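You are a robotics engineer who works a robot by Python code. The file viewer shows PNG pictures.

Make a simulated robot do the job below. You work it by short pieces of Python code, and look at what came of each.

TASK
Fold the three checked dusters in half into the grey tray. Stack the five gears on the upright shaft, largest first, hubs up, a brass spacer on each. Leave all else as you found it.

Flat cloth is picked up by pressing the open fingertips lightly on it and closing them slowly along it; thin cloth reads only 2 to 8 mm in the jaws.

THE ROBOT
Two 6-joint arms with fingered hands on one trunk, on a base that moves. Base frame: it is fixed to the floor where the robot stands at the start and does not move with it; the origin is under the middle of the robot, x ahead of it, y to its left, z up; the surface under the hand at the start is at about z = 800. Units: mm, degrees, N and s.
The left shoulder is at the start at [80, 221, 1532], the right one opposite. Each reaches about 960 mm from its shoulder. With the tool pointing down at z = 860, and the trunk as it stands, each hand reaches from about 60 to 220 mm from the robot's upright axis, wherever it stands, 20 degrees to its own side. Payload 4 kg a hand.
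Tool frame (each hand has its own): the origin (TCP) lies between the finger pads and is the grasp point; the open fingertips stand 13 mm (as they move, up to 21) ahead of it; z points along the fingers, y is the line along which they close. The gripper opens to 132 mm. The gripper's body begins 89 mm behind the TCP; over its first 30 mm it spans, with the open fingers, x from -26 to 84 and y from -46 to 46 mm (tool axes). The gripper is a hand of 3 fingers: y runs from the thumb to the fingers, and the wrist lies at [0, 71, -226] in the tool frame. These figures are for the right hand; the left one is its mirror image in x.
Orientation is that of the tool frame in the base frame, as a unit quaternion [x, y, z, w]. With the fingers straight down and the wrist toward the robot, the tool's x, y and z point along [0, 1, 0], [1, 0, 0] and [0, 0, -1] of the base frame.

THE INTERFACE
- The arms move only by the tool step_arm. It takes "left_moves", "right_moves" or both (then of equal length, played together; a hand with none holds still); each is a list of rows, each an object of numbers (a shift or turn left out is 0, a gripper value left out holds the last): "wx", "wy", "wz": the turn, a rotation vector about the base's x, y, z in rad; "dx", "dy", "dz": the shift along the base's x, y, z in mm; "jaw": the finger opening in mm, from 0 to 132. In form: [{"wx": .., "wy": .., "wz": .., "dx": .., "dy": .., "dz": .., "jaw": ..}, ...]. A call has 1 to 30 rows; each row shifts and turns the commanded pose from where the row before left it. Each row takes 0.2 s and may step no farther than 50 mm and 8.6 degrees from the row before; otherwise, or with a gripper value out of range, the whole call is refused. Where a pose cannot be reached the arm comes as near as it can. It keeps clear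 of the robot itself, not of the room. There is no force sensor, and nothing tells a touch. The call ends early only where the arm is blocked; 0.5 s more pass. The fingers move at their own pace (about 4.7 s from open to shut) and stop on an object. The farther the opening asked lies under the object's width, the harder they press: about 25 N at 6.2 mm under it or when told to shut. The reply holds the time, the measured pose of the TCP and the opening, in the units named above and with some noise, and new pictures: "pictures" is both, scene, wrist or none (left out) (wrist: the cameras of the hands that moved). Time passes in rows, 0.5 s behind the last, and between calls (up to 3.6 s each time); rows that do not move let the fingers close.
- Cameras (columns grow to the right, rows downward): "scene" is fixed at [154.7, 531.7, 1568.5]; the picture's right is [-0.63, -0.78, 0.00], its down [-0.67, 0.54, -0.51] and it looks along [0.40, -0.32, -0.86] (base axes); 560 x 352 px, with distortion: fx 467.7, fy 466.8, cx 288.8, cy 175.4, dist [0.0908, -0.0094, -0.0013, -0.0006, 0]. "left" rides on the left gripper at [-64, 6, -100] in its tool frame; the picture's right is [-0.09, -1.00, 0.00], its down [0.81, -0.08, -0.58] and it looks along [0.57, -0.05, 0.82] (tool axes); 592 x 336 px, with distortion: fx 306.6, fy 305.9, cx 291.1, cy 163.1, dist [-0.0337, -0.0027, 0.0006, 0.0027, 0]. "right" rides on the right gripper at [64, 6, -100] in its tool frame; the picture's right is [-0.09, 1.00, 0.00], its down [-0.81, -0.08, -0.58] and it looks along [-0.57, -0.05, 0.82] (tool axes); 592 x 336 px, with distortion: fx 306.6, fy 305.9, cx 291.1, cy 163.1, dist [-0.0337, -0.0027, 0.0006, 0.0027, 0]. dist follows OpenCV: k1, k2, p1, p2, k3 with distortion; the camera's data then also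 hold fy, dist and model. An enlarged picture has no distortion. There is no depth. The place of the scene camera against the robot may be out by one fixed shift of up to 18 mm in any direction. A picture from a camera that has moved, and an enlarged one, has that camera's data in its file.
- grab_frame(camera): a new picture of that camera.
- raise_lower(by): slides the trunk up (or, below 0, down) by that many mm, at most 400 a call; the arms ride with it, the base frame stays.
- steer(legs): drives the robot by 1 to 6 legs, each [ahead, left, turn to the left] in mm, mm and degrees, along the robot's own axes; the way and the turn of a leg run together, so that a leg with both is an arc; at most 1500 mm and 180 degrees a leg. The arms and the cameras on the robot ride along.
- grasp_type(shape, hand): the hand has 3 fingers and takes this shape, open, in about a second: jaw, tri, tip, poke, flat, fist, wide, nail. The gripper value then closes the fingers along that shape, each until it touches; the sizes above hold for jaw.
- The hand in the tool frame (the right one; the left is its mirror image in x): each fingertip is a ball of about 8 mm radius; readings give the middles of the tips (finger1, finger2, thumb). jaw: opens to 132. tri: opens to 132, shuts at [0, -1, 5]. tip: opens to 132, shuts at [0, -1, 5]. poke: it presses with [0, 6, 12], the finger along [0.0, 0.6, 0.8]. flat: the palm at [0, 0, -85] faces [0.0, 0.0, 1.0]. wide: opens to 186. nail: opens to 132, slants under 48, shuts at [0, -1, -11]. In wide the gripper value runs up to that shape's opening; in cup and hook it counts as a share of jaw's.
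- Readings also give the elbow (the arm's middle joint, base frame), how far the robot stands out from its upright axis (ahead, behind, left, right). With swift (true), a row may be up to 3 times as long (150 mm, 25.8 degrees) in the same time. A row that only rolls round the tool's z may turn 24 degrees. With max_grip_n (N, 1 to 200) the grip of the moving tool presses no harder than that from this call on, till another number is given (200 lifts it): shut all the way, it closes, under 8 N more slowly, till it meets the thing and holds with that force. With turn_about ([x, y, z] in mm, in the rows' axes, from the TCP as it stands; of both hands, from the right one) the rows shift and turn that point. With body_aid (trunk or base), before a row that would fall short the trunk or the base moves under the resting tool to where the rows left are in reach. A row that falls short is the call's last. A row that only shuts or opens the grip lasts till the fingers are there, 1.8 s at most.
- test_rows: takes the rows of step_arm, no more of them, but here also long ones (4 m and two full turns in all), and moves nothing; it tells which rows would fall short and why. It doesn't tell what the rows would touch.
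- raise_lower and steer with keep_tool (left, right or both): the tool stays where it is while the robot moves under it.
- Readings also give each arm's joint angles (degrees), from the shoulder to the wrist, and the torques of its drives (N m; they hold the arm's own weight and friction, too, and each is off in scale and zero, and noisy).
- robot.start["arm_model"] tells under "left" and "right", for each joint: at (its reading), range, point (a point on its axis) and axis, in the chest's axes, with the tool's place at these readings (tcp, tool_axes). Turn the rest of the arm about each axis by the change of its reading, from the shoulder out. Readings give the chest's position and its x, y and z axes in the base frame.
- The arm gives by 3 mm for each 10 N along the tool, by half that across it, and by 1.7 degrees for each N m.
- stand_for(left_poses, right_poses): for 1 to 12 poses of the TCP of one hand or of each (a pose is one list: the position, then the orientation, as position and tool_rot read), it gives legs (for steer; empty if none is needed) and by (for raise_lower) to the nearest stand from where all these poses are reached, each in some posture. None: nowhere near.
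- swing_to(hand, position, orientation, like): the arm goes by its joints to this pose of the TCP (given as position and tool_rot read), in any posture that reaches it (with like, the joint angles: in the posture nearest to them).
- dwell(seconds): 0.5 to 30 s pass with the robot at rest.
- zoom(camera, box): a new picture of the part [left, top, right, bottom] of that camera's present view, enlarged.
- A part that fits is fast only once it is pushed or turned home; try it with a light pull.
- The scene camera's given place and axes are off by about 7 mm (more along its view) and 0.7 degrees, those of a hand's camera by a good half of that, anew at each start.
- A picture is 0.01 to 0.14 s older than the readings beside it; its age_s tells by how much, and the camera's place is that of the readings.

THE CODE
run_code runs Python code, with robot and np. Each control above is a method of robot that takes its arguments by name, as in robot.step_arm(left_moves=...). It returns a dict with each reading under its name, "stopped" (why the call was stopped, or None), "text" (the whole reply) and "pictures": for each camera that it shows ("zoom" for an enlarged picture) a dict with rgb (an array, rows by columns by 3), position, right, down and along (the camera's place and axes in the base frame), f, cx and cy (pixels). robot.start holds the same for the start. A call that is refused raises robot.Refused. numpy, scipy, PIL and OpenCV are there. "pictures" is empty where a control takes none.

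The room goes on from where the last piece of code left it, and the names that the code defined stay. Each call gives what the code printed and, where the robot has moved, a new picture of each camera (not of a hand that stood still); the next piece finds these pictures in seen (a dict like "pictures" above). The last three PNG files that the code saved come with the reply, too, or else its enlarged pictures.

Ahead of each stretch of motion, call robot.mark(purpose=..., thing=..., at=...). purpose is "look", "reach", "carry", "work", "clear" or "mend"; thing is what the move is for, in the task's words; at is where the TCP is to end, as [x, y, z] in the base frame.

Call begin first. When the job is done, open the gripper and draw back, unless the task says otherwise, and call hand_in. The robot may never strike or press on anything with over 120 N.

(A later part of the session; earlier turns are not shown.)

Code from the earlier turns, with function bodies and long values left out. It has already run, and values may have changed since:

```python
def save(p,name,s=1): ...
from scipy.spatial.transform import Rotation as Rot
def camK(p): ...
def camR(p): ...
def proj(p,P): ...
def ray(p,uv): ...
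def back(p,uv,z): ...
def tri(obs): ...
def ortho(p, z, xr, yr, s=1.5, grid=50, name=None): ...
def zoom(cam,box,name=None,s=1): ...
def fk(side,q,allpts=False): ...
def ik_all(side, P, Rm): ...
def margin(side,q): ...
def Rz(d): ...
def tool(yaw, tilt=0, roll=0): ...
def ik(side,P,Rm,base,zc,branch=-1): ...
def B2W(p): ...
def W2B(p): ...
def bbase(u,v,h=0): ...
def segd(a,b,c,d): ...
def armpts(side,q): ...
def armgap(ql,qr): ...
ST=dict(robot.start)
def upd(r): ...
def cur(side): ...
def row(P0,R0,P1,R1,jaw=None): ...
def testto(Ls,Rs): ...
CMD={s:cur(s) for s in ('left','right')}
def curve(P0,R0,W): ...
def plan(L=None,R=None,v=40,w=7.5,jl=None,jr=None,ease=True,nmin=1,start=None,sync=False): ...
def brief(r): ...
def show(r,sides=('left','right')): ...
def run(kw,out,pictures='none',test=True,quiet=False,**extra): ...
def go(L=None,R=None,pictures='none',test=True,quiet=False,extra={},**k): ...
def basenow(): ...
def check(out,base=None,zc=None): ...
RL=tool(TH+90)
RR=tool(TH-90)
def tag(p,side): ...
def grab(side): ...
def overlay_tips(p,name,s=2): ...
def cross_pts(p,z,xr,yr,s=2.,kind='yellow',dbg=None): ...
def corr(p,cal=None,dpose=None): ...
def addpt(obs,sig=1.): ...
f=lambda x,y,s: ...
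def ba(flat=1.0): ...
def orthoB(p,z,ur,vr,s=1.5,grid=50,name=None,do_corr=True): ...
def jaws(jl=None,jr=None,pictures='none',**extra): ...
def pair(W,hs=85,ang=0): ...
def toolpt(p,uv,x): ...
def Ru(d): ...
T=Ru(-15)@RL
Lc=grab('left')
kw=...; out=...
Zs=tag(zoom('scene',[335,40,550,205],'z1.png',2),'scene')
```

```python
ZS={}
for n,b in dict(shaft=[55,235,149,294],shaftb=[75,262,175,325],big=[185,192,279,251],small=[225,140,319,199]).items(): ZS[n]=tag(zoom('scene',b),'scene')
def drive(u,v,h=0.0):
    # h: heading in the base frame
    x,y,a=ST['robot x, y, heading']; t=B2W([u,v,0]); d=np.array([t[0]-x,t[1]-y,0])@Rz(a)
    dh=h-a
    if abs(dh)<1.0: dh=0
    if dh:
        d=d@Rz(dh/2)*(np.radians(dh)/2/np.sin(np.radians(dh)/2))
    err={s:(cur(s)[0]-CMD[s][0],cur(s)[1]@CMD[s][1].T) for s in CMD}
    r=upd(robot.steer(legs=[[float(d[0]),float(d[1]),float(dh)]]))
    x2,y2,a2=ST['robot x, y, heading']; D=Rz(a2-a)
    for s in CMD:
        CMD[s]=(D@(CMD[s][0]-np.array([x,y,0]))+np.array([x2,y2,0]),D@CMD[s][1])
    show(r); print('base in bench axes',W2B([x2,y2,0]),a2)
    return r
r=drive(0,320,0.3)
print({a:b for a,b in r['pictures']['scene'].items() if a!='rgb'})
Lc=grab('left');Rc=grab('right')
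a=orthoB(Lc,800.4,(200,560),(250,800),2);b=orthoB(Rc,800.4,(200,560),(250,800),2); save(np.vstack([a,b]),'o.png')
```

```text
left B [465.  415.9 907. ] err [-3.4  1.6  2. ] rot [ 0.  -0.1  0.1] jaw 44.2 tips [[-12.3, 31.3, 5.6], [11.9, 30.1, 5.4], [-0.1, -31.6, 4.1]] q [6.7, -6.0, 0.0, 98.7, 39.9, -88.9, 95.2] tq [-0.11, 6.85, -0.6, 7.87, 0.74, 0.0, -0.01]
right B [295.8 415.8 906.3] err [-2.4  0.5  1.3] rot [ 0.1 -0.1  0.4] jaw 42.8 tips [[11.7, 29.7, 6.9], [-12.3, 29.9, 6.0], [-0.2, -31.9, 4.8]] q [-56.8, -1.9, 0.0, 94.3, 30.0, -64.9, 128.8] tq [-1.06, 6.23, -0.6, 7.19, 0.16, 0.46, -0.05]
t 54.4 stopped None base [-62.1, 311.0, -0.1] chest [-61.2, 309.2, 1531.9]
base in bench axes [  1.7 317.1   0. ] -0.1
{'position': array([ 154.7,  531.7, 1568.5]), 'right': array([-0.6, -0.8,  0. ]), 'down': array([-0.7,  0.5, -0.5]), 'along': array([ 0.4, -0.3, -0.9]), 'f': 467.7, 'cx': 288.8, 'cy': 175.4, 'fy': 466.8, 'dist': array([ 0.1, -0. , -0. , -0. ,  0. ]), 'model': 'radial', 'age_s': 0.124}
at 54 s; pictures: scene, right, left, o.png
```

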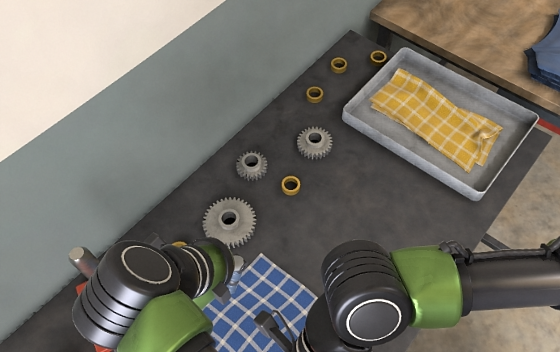

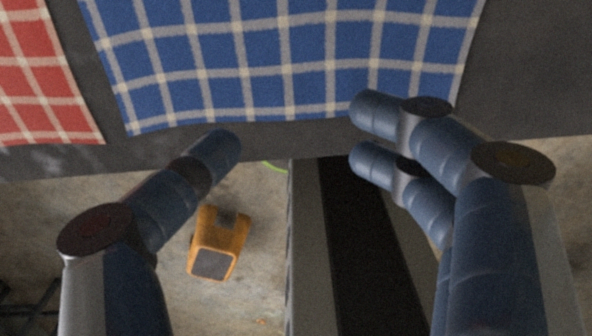

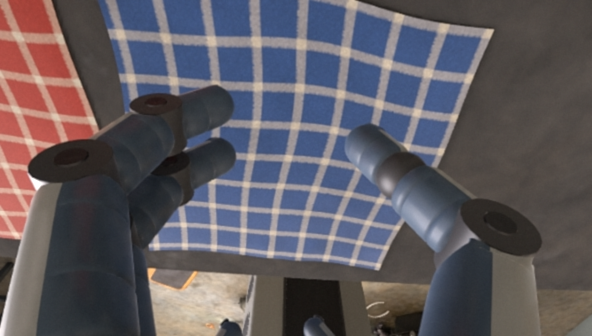

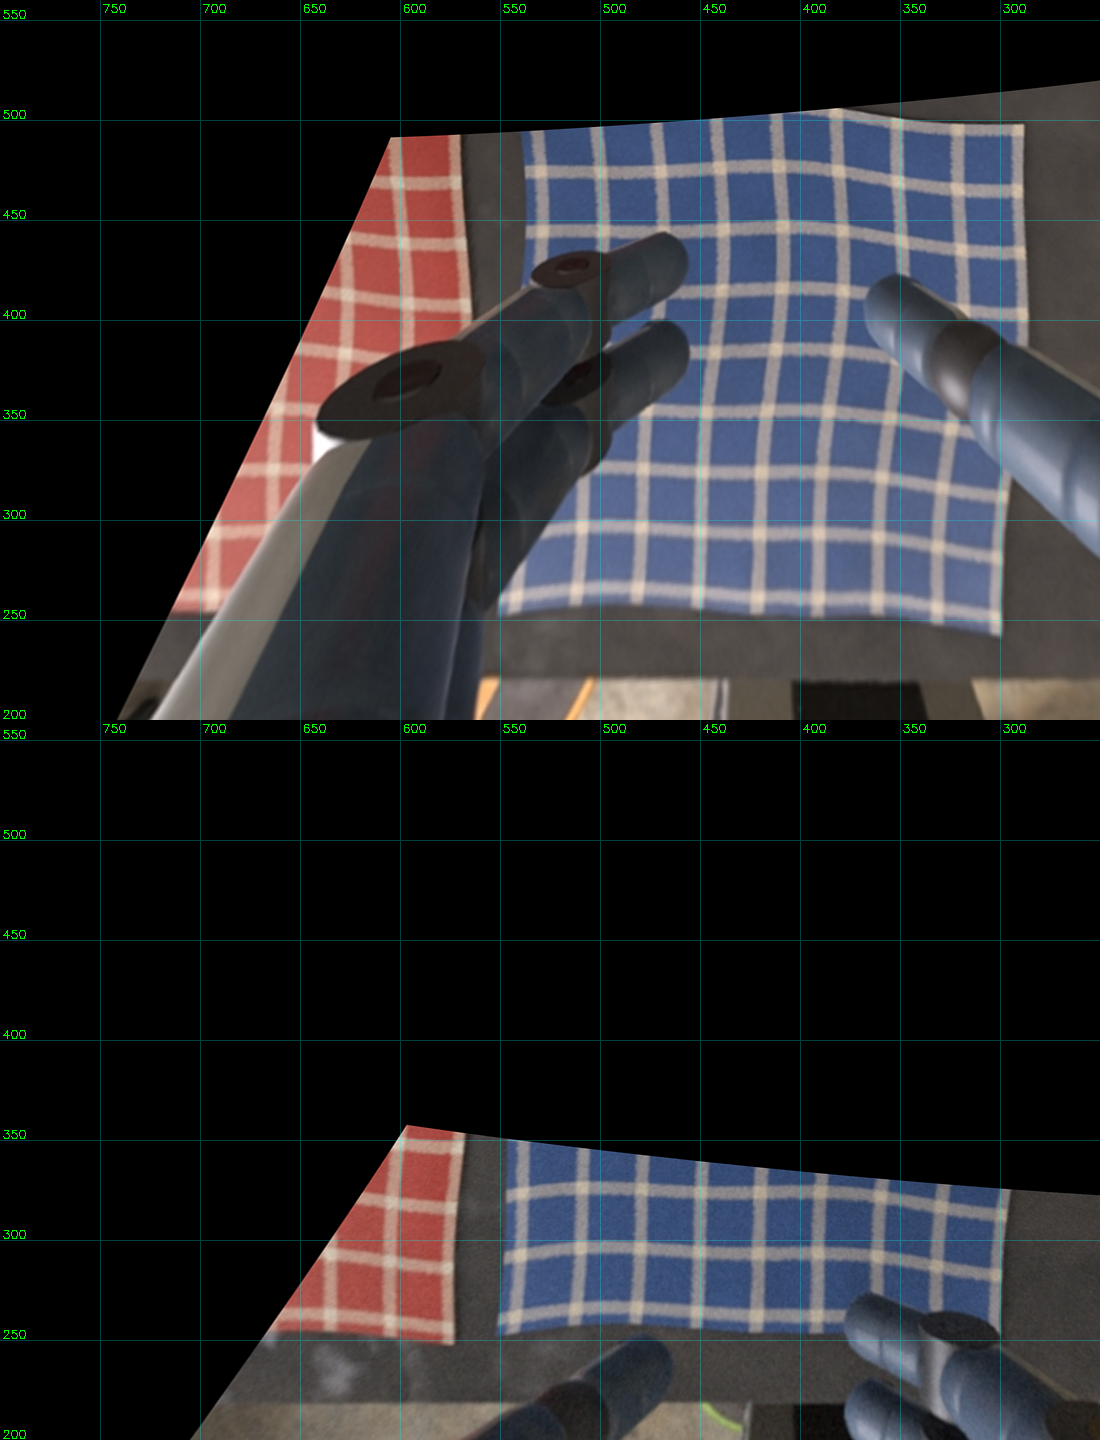

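```python
def offs():
    return {s:cur(s)[0]-CMD[s][0] for s in CMD}
print(offs())
def pair(W,hs=95,ang=0):
    L=[];R=[]
    for w in W:
        a=w[3] if len(w)>3 else ang
        d=np.array([np.cos(np.radians(a)),np.sin(np.radians(a)),0]); c=np.array(w[:3],float)
        L.append((B2W(c+hs*d)-OFF['left'],Rz(a)@RL)); R.append((B2W(c-hs*d)-OFF['right'],Rz(a)@RR))
    return L,R
OFF={s:np.r_[o[:2],0] for s,o in offs().items()}
L,R=pair([(380.5,418.5,850),(380.5,418.5,822),(380.5,418.5,810.5)],ang=-3.4)
kw,out=plan(L,R,v=16,sync=True,jl=49,jr=49); check(out)
r=run(kw,out)
robot.mark(purpose='work',thing='blue checked duster',at=[float(x) for x in B2W([475,413,815])])
save(grab('left'),'l0.png',1.5)
js=[41,33,25,17,0]
r=jaws(js,js)
save(grab('left'),'l.png',2);save(grab('right'),'r.png',2)
```

```text
{'left': array([-3.4,  1.6,  2. ]), 'right': array([-2.4,  0.5,  1.3])}
left margins [26, 26, 27, 29, 30, 31, 33, 35, 36, 37]
right margins [43, 43, 43, 42, 43, 43, 44, 46, 47, 48]
gap [129, 130, 131, 132, 136, 141, 146, 150, 154, 155]
left B [474.8 414.7 815.1] err [-4.3  3.3  4.6] rot [-0.1 -0.4  0.2] jaw 49.0 tips [[-12.9, 33.5, 5.0], [11.3, 32.1, 5.3], [-0.8, -31.8, 4.3]] q [6.4, -0.9, 0.0, 77.5, 41.1, -78.2, 82.7] tq [-1.48, 6.58, -0.41, 5.72, 0.65, 0.31, -0.06]
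right B [285.5 426.4 815. ] err [-3.1  2.7  4.5] rot [-0.2 -0.1  0.4] jaw 48.3 tips [[11.6, 32.7, 4.5], [-12.4, 31.8, 5.2], [0.5, -33.1, 3.8]] q [-59.3, 0.8, 0.0, 75.6, 32.7, -48.6, 124.7] tq [-0.6, 4.28, -0.85, 3.8, 0.27, 0.04, 0.01]
t 56.6 stopped None base [-62.2, 311.2, -0.1] chest [-63.6, 311.7, 1532.3]
left B [475.5 416.4 815.4] err [-3.9  5.1  4.9] rot [-0.1 -0.1  0.2] jaw 0.0 tips [[-12.1, 4.1, 5.1], [11.8, 6.9, 6.2], [-0.1, -8.4, 3.9]] q [6.5, -0.9, 0.0, 77.7, 41.0, -78.6, 82.8] tq [-2.26, 4.58, -0.53, 5.72, 0.92, 0.15, -0.03]
right B [285.1 426.5 812.7] err [-3.5  2.7  2.2] rot [-0.2 -0.   0.5] jaw 8.2 tips [[11.8, 7.7, 2.7], [-12.1, 7.7, 3.3], [0.5, -3.0, -1.5]] q [-59.2, 0.7, 0.0, 75.4, 33.0, -48.3, 124.3] tq [-0.94, 4.93, -0.28, 6.04, 0.19, 0.11, -0.05]
t 60.5 stopped None base [-62.2, 311.3, -0.1] chest [-62.8, 313.0, 1532.0]
at 61 s; pictures: scene, right, left, l0.png, l.png, r.png
```

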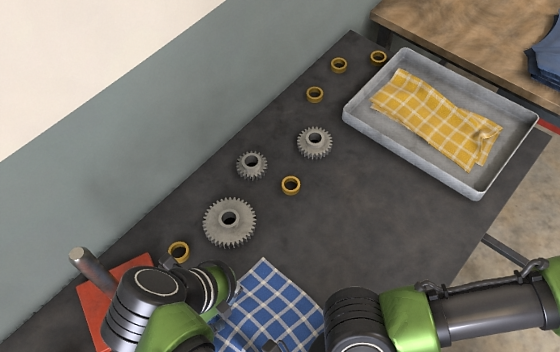

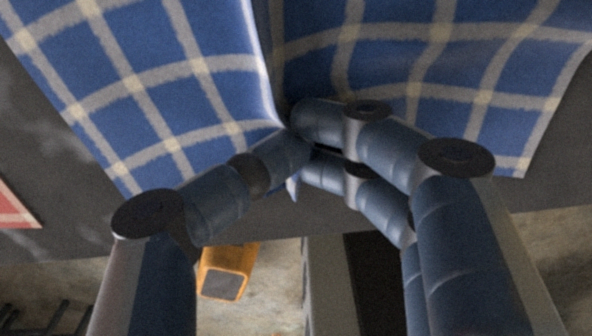

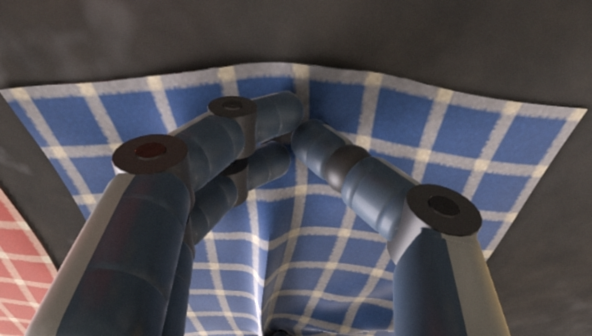

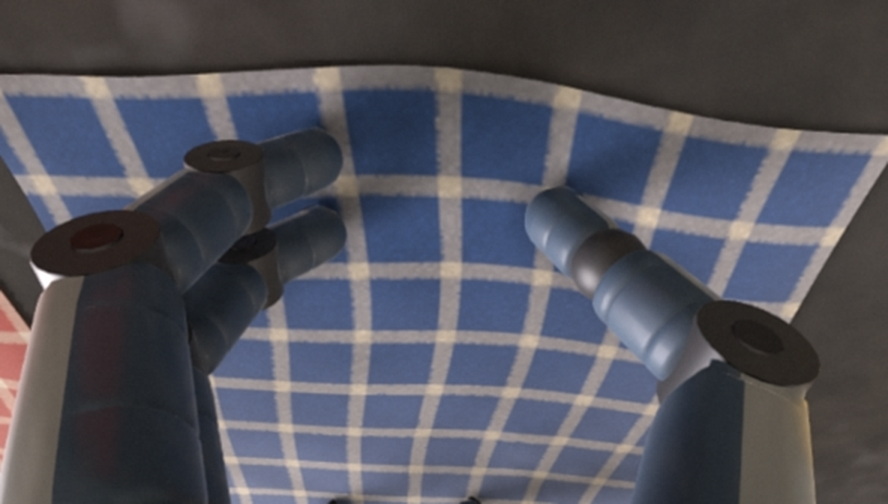

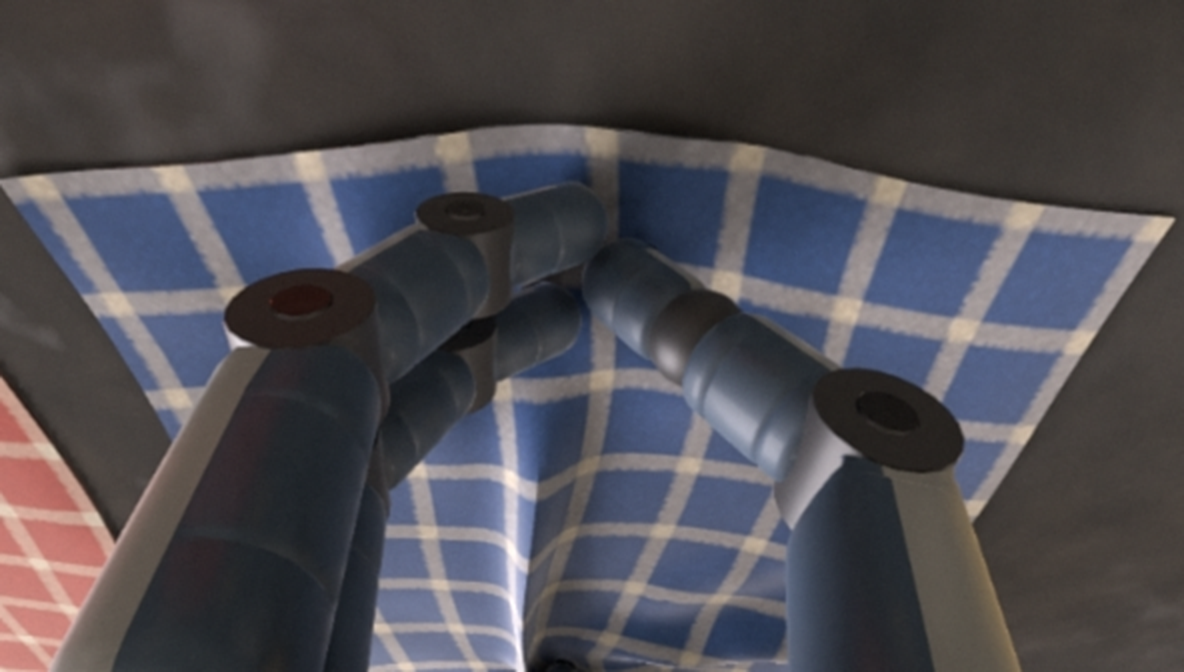

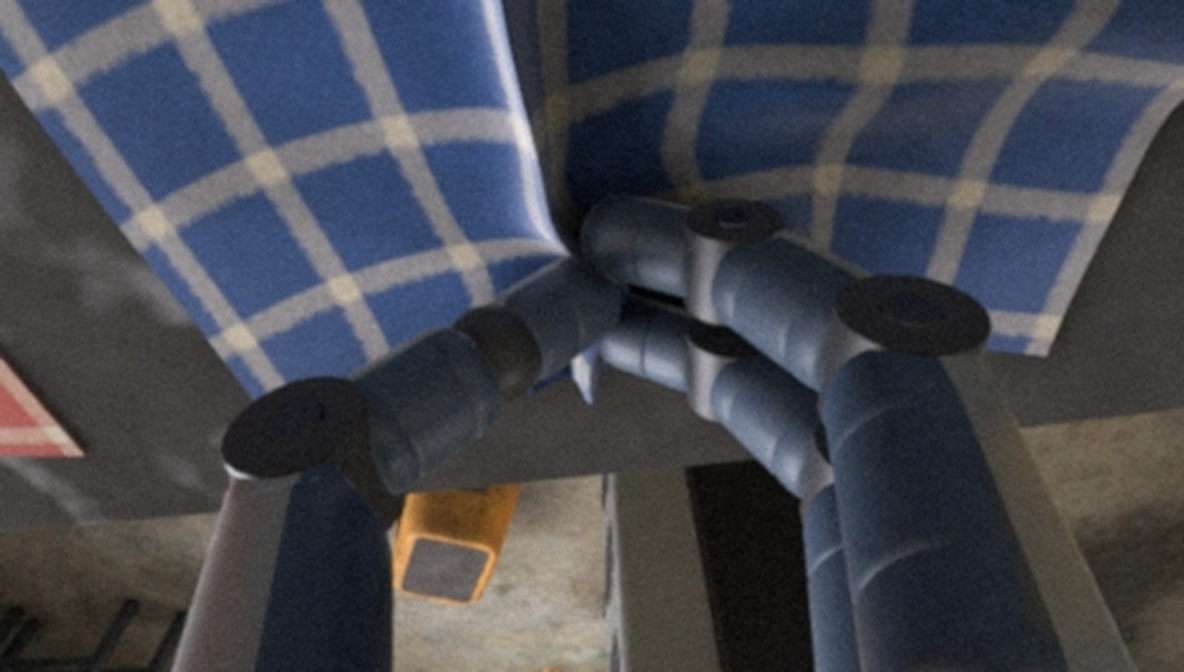

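```python
Lc=grab('left');Rc=grab('right')
a=orthoB(Lc,800.4,(220,540),(260,600),2.5);b=orthoB(Rc,800.4,(220,540),(260,600),2.5); save(np.hstack([a,b]),'o.png')
zoom('right',[200,50,400,230],'r.png',2);
```

```text
at 61 s; pictures: o.png, r.png
```

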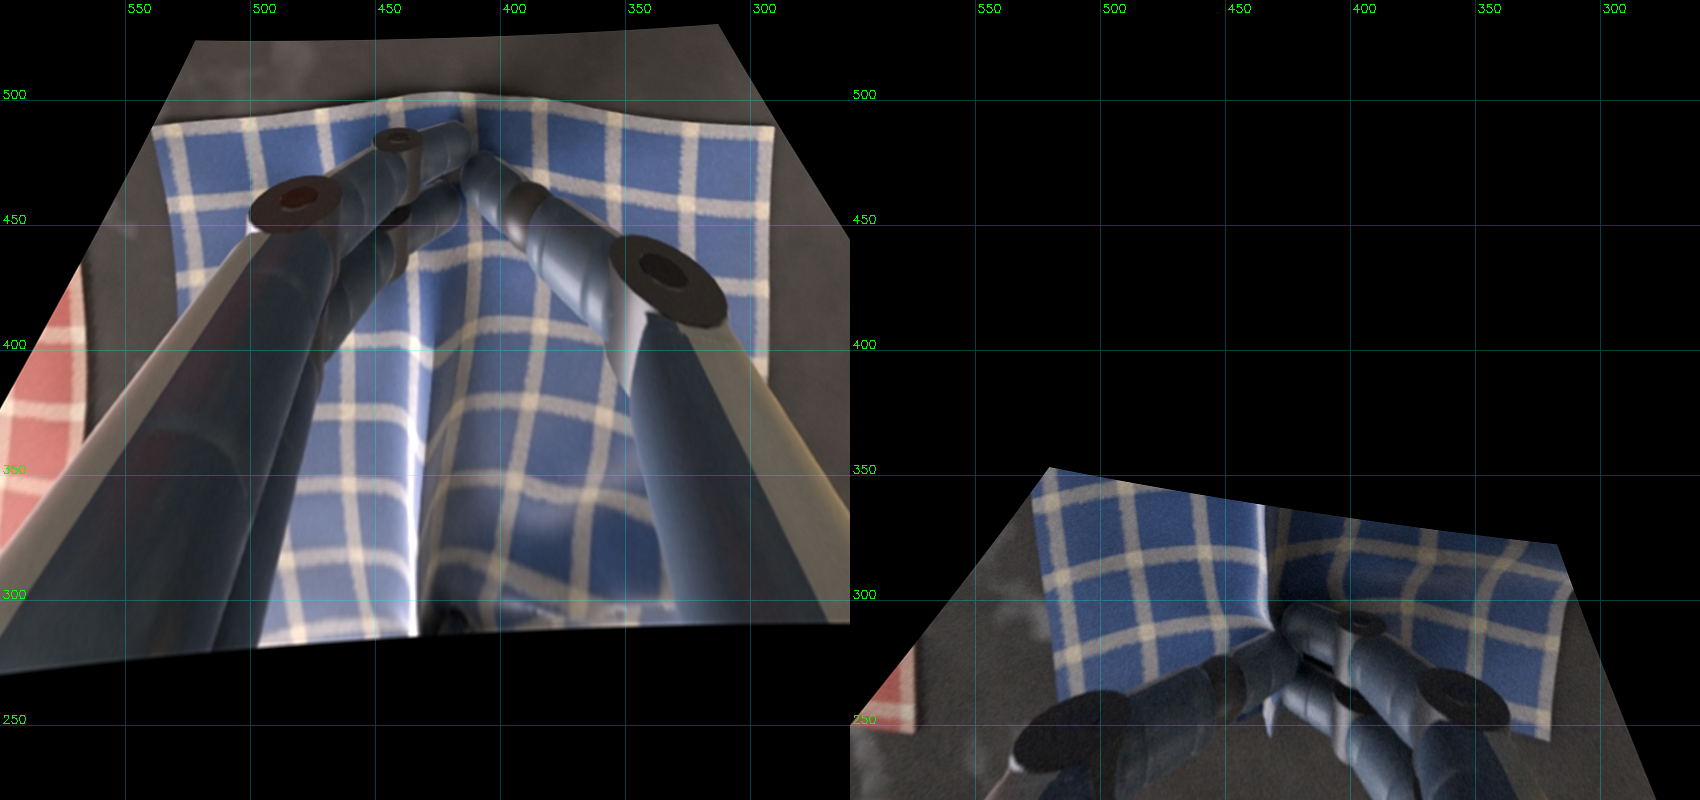

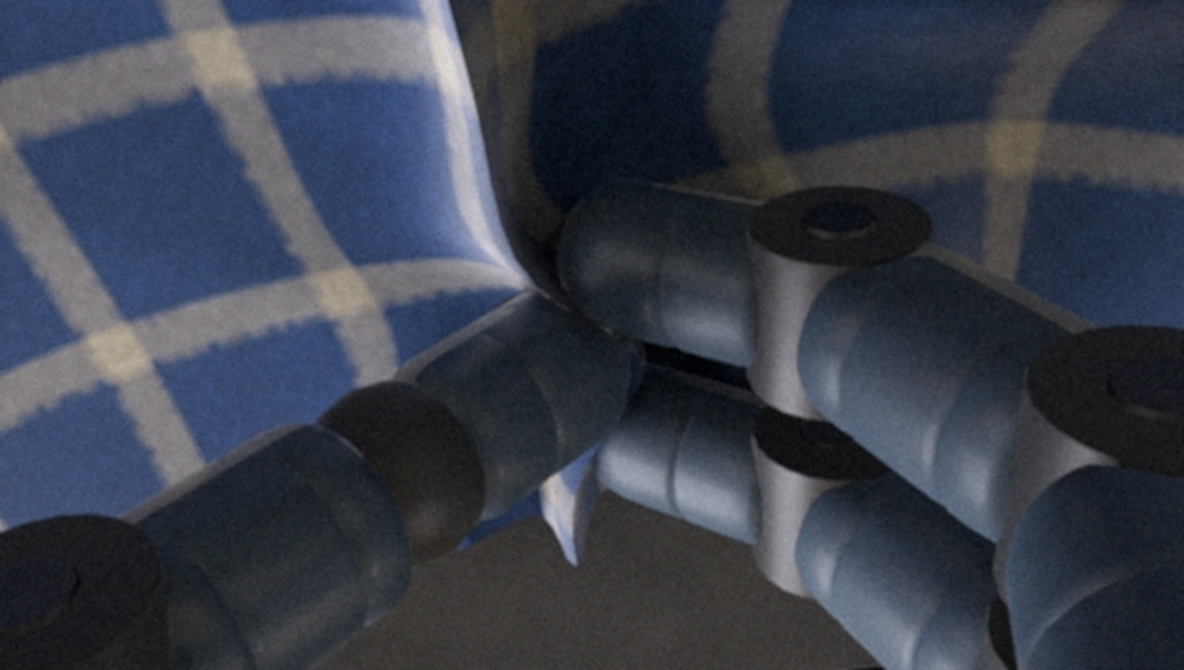

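```python
robot.mark(purpose='mend',thing='blue checked duster',at=[float(x) for x in B2W([461,414,815])])
RLb=Rz(-3.4)@RL
p=lambda u,v,z:B2W([u,v,z])-OFF['left']
r=go([(p(470,413,826),RLb)],None,v=8,quiet=True)
r=jaws([58],None)
r=go([(p(461,412.5,820),RLb),(p(461,412.5,809.5),RLb)],None,v=6)
r=jaws([53,48,43,38,33,28],None)
save(grab('left'),'l.png',2)
```

```text
left B [469.6 414.9 827.9] err [-4.1  3.4  1.9] rot [-0.1 -0.1  0.2] jaw 57.5 tips [[-12.8, 36.9, 4.4], [12.3, 37.3, 4.9], [0.1, -38.5, 4.4]] q [6.3, -2.5, 0.0, 81.7, 40.8, -80.2, 84.4] tq [-0.91, 6.68, -0.41, 7.77, 0.66, 0.03, 0.09]
t 62.8 stopped None base [-62.2, 311.2, -0.1] chest [-61.8, 312.5, 1531.9]
left B [461.  414.7 814.6] err [-3.8  3.7  5.1] rot [ 0.2 -0.1  0.3] jaw 58.1 tips [[-12.8, 36.9, 4.4], [12.3, 37.3, 4.9], [0.1, -38.5, 4.4]] q [5.9, -3.1, 0.0, 79.9, 40.8, -78.1, 83.4] tq [-0.88, 5.56, -0.4, 5.27, 0.45, 0.45, -0.2]
t 64.4 stopped None base [-62.2, 311.2, -0.1] chest [-63.2, 312.1, 1532.1]
left B [461.1 413.3 814. ] err [-3.4  2.4  4.5] rot [-0.1 -0.2  0.2] jaw 25.8 tips [[-12.4, 17.4, 4.0], [12.2, 17.7, 4.0], [-0.3, -21.3, 3.0]] q [6.0, -3.0, 0.0, 79.7, 41.1, -78.1, 83.0] tq [0.08, 4.57, -0.34, 5.56, -0.36, 0.22, -0.07]
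t 67.6 stopped None base [-62.2, 311.2, -0.2] chest [-62.8, 311.6, 1532.0]
at 68 s; pictures: scene, left, l.png
```

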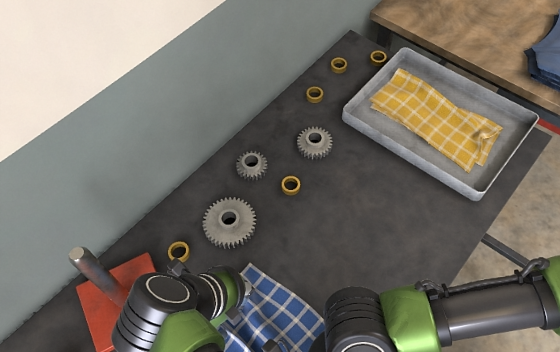

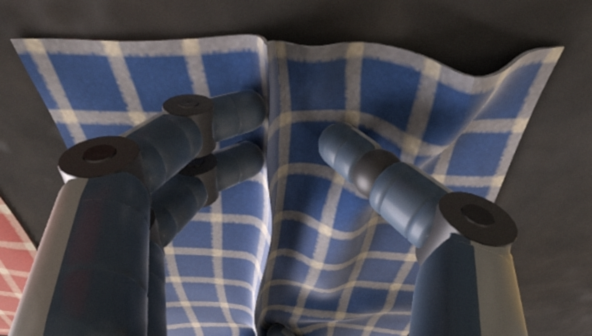

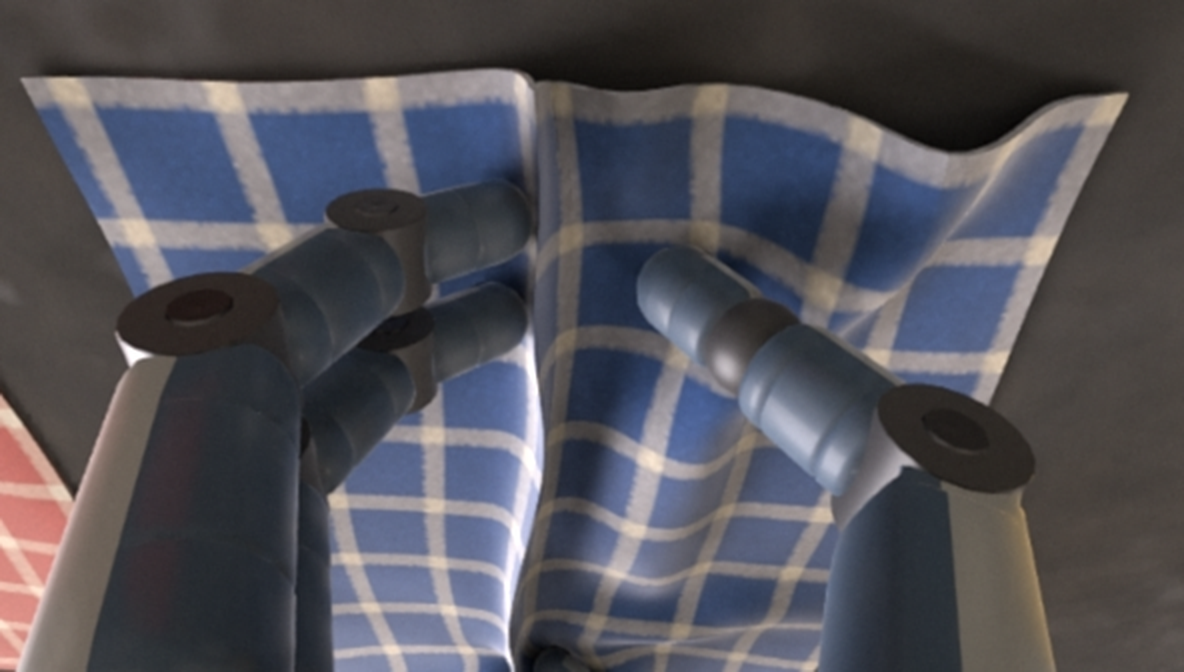

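```python
r=jaws([21,15,9,0],None)
save(grab('left'),'l.png',2)
```

```text
left B [461.2 415.5 812.7] err [-3.8  4.5  3.2] rot [ 0.  -0.2  0.2] jaw 9.5 tips [[-12.0, 8.9, 3.5], [12.9, 8.4, 3.4], [0.0, -7.0, 1.1]] q [6.2, -3.0, 0.0, 79.6, 41.0, -78.0, 82.8] tq [-1.77, 5.18, -0.41, 6.58, 1.08, 0.11, 0.0]
t 70.2 stopped None base [-62.2, 311.2, -0.1] chest [-62.4, 312.8, 1531.9]
at 70 s; pictures: scene, left, l.png
```

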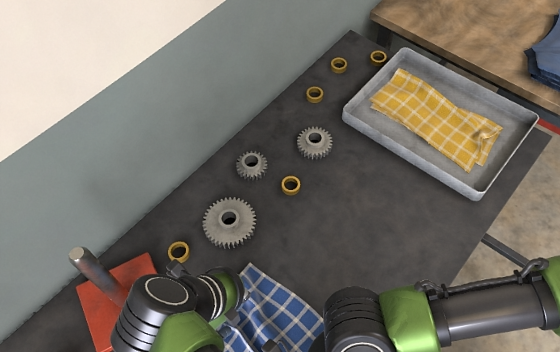

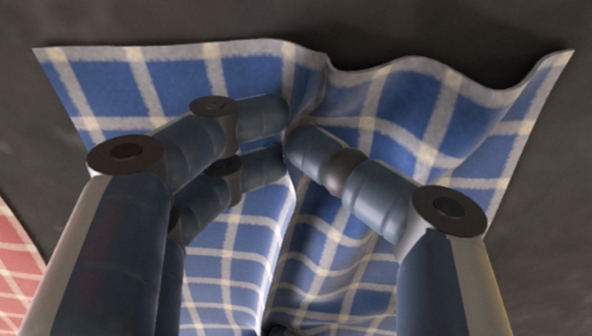

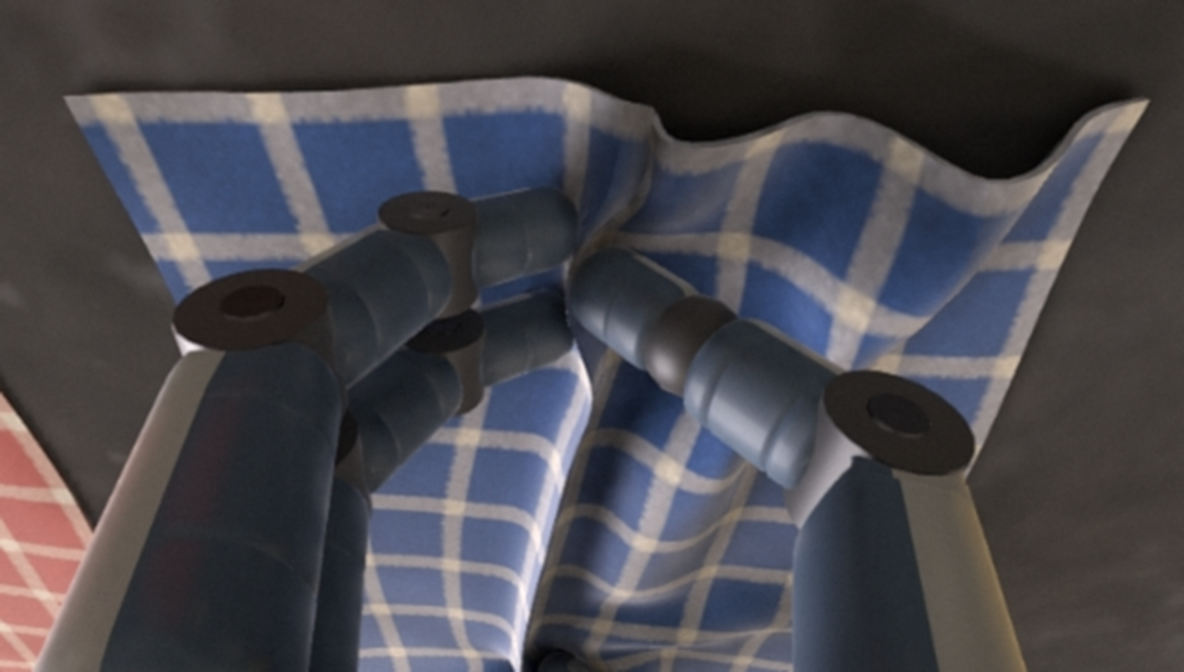

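```python
robot.mark(purpose='carry',thing='blue checked duster',at=[float(x) for x in B2W([498,-180,828])])
L,R=pair([(373,420,840,-3.4),(380,412,900,-2),(392,400,960,0)],hs=88.5)
kw,out=plan(L,R,v=18,sync=True); check(out); r=run(kw,out)
Lc=grab('left');Rc=grab('right'); save(np.vstack([Lc['rgb'],Rc['rgb']]),'l0.png',1.5)
print(ST['left_grip_width'],ST['right_grip_width'])
```

```text
left margins [37, 36, 35, 33, 31, 29, 28, 26, 25, 23, 22, 21, 21]
right margins [48, 47, 46, 44, 43, 42, 42, 41, 41, 41, 41, 41, 40]
gap [150, 149, 146, 142, 138, 134, 132, 129, 127, 126, 125, 125, 125]
left B [480.4 402.5 961.9] err [-4.   4.   1.9] rot [-0.2 -0.3 -0. ] jaw 8.2 tips [[-12.2, 6.9, 2.5], [11.6, 6.1, 3.3], [-0.1, -6.0, -0.1]] q [4.5, -3.5, 0.0, 105.3, 39.9, -94.2, 102.8] tq [-1.28, 7.49, -0.57, 8.77, 0.73, 0.13, 0.01]
right B [302.9 402.2 960.9] err [-3.5  2.6  0.9] rot [-0.1 -0.4  0.3] jaw 8.2 tips [[11.8, 7.7, 2.7], [-12.0, 7.0, 2.3], [0.5, -3.0, -1.5]] q [-54.4, -2.8, 0.0, 104.4, 29.2, -74.1, 131.2] tq [-0.49, 6.06, -0.33, 7.88, 0.23, 0.2, 0.03]
t 73.0 stopped None base [-62.2, 311.2, -0.1] chest [-61.6, 312.5, 1531.9]
8.2 8.2
at 73 s; pictures: scene, right, left, l0.png
```

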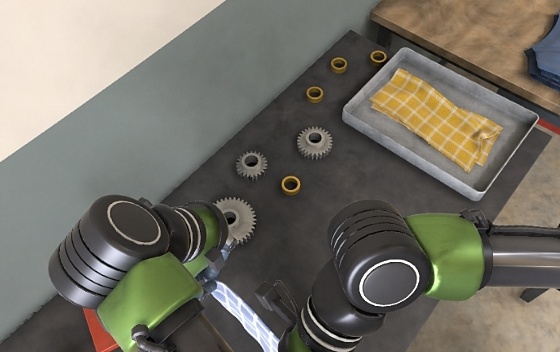

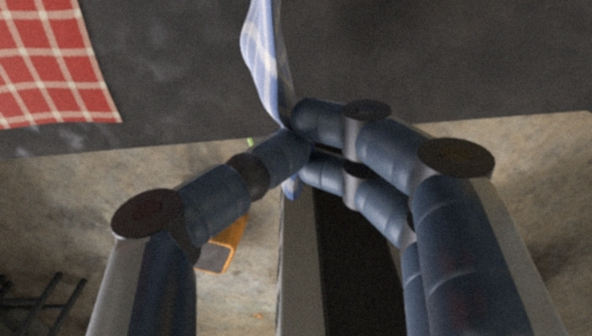

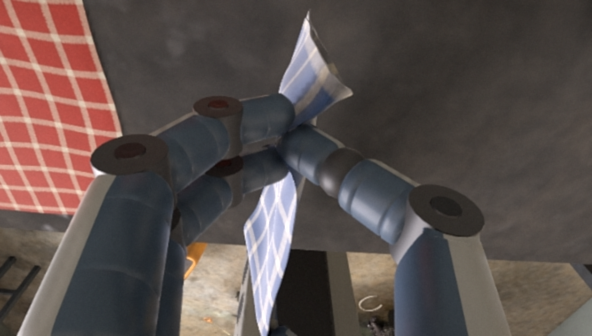

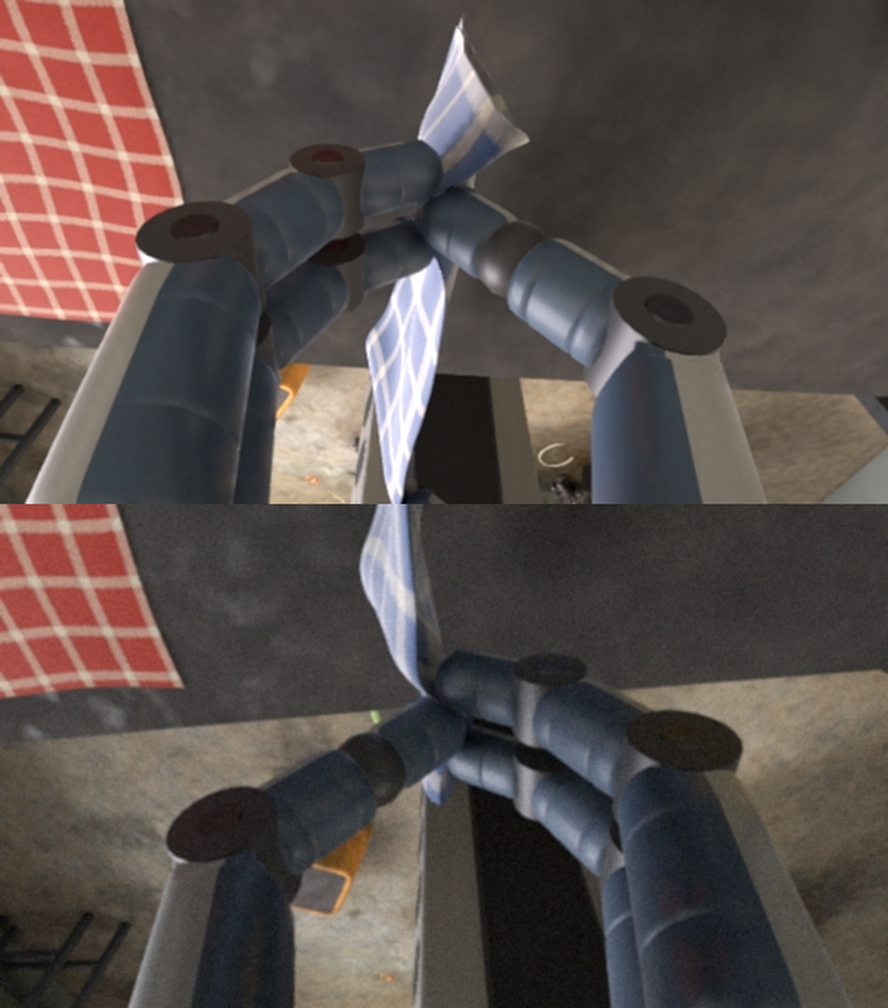

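```python
r=drive(0,25,0.0)
OFF={s:np.r_[o[:2],0] for s,o in offs().items()}; print(OFF)
Zs=tag(zoom('scene',[290,70,500,260],'z1.png',2),'scene')
Lc=grab('left');Rc=grab('right'); orthoB(Lc,835,(200,560),(-150,300),2,name='o.png');
```

```text
left B [478.2 108.  962.1] err [-5.8  4.9  2.1] rot [-0.1 -0.2 -0.2] jaw 8.2 tips [[-12.2, 6.9, 2.5], [11.6, 6.1, 3.3], [-0.1, -6.0, -0.1]] q [4.4, -3.5, 0.0, 105.3, 39.9, -94.2, 102.9] tq [-0.57, 6.86, -0.34, 8.73, 0.65, 0.15, 0.03]
right B [300.9 108.3 961. ] err [-5.3  4.5  1. ] rot [ 0.  -0.3  0.1] jaw 8.2 tips [[11.8, 7.7, 2.7], [-12.0, 7.0, 2.3], [0.5, -3.0, -1.5]] q [-54.4, -2.8, 0.0, 104.4, 29.2, -74.1, 131.2] tq [-1.28, 6.04, -0.58, 7.24, 0.21, 0.4, 0.03]
t 76.4 stopped None base [-3.0, 20.5, -0.0] chest [-4.6, 23.9, 1531.9]
base in bench axes [ 1.2 20.7  0. ] -0.0
{'left': array([-5.8,  4.9,  0. ]), 'right': array([-5.3,  4.5,  0. ])}
at 77 s; pictures: scene, right, left, z1.png, o.png
```

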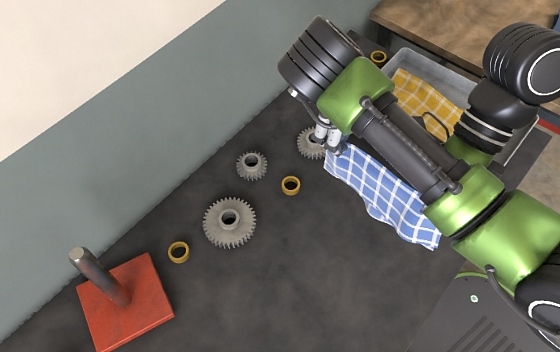

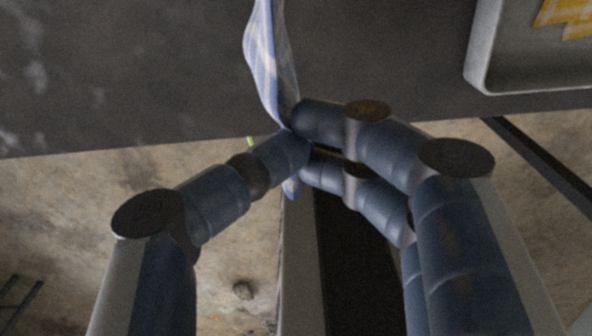

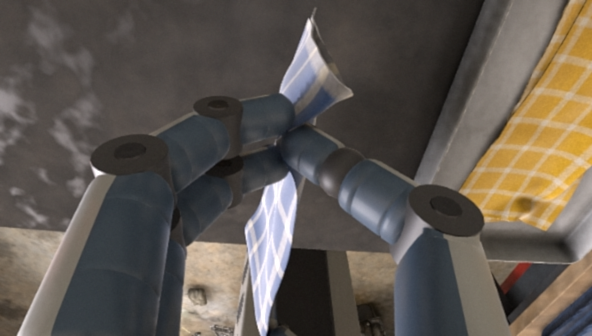

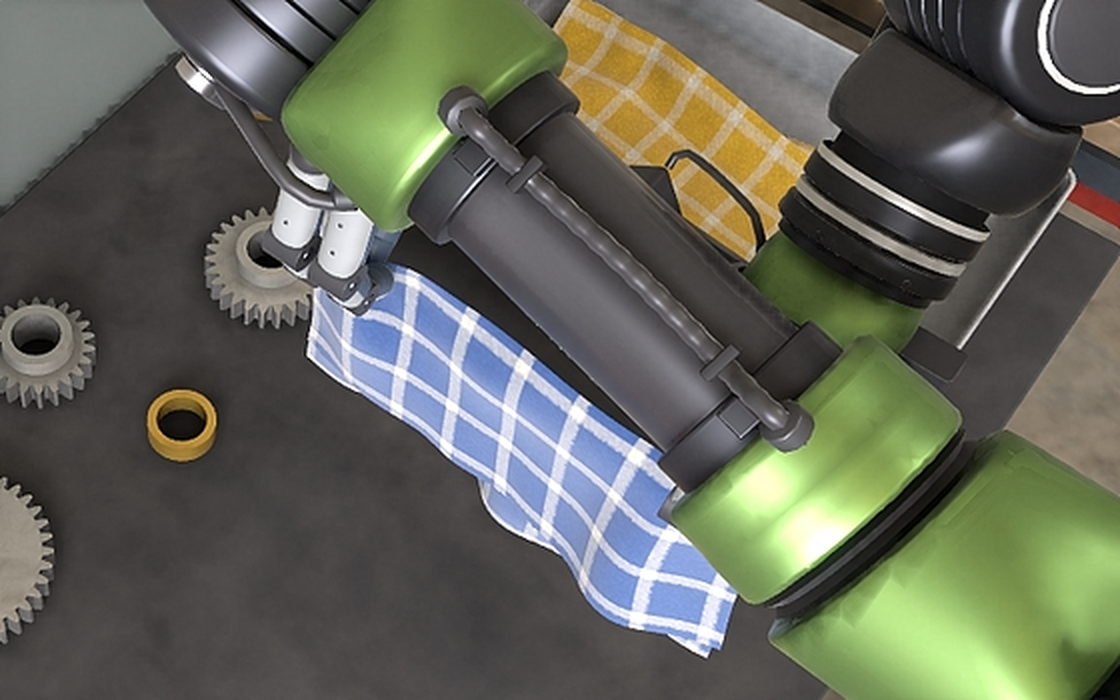

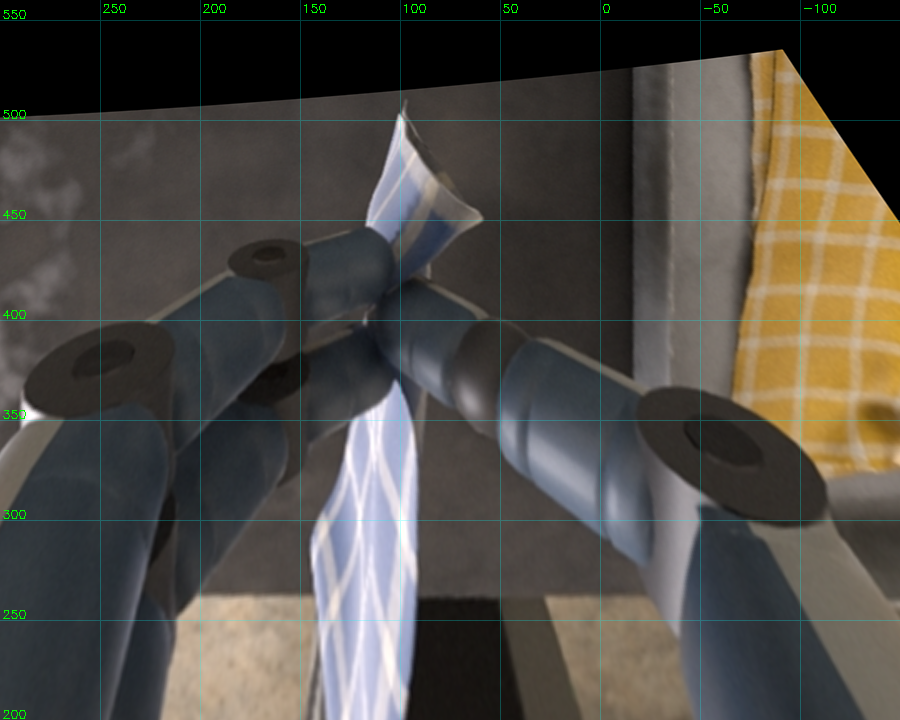

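```python
robot.mark(purpose='carry',thing='blue checked duster',at=[float(x) for x in B2W([500,-184,833])])
L,R=pair([(410,10,957),(412,-45,948),(412,-68,925),(412,-86,898),(412,-112,868),(412,-140,846)],hs=88.7)
kw,out=plan(L,R,v=16,sync=True); check(out); r=run(kw,out)
save(grab('left'),'l.png',2);save(grab('right'),'r.png',2); zoom('scene',[335,40,550,205],'z1.png',2);
```

```text
left margins [21, 21, 22, 23, 25, 26, 27, 29, 30, 32, 33, 35, 37, 39, 42, 44, 47, 49, 52, 54, 57, 55, 54]
right margins [40, 40, 39, 38, 37, 36, 35, 34, 32, 31, 30, 29, 28, 29, 29, 30, 30, 31, 31, 31, 31, 30, 30]
gap [125, 126, 130, 136, 141, 146, 151, 156, 161, 165, 169, 173, 177, 177, 177, 177, 177, 177, 177, 177, 177, 177, 178]
left B [ 500.5 -139.6  847.7] err [-6.2  5.3  1.7] rot [-0.2 -0.3 -0.1] jaw 8.2 tips [[-12.2, 6.9, 2.5], [11.6, 6.1, 3.3], [-0.1, -6.0, -0.1]] q [-26.2, 18.1, 0.0, 59.0, 37.7, -56.0, 112.0] tq [-0.54, 13.5, -0.51, 8.4, 0.62, 0.45, 0.01]
right B [ 323.  -139.1  847.2] err [-5.7  5.3  1.2] rot [ 0.  -0.3  0.2] jaw 8.2 tips [[11.8, 7.7, 2.7], [-12.0, 7.0, 2.3], [0.5, -3.0, -1.5]] q [-11.2, -12.7, 0.0, 94.9, 40.2, -84.1, 84.1] tq [-0.33, 2.21, -0.28, 6.22, 0.28, -0.13, -0.06]
t 81.8 stopped None base [-3.0, 20.7, -0.0] chest [-4.3, 24.6, 1531.9]
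at 82 s; pictures: scene, right, left, l.png, r.png, z1.png
```

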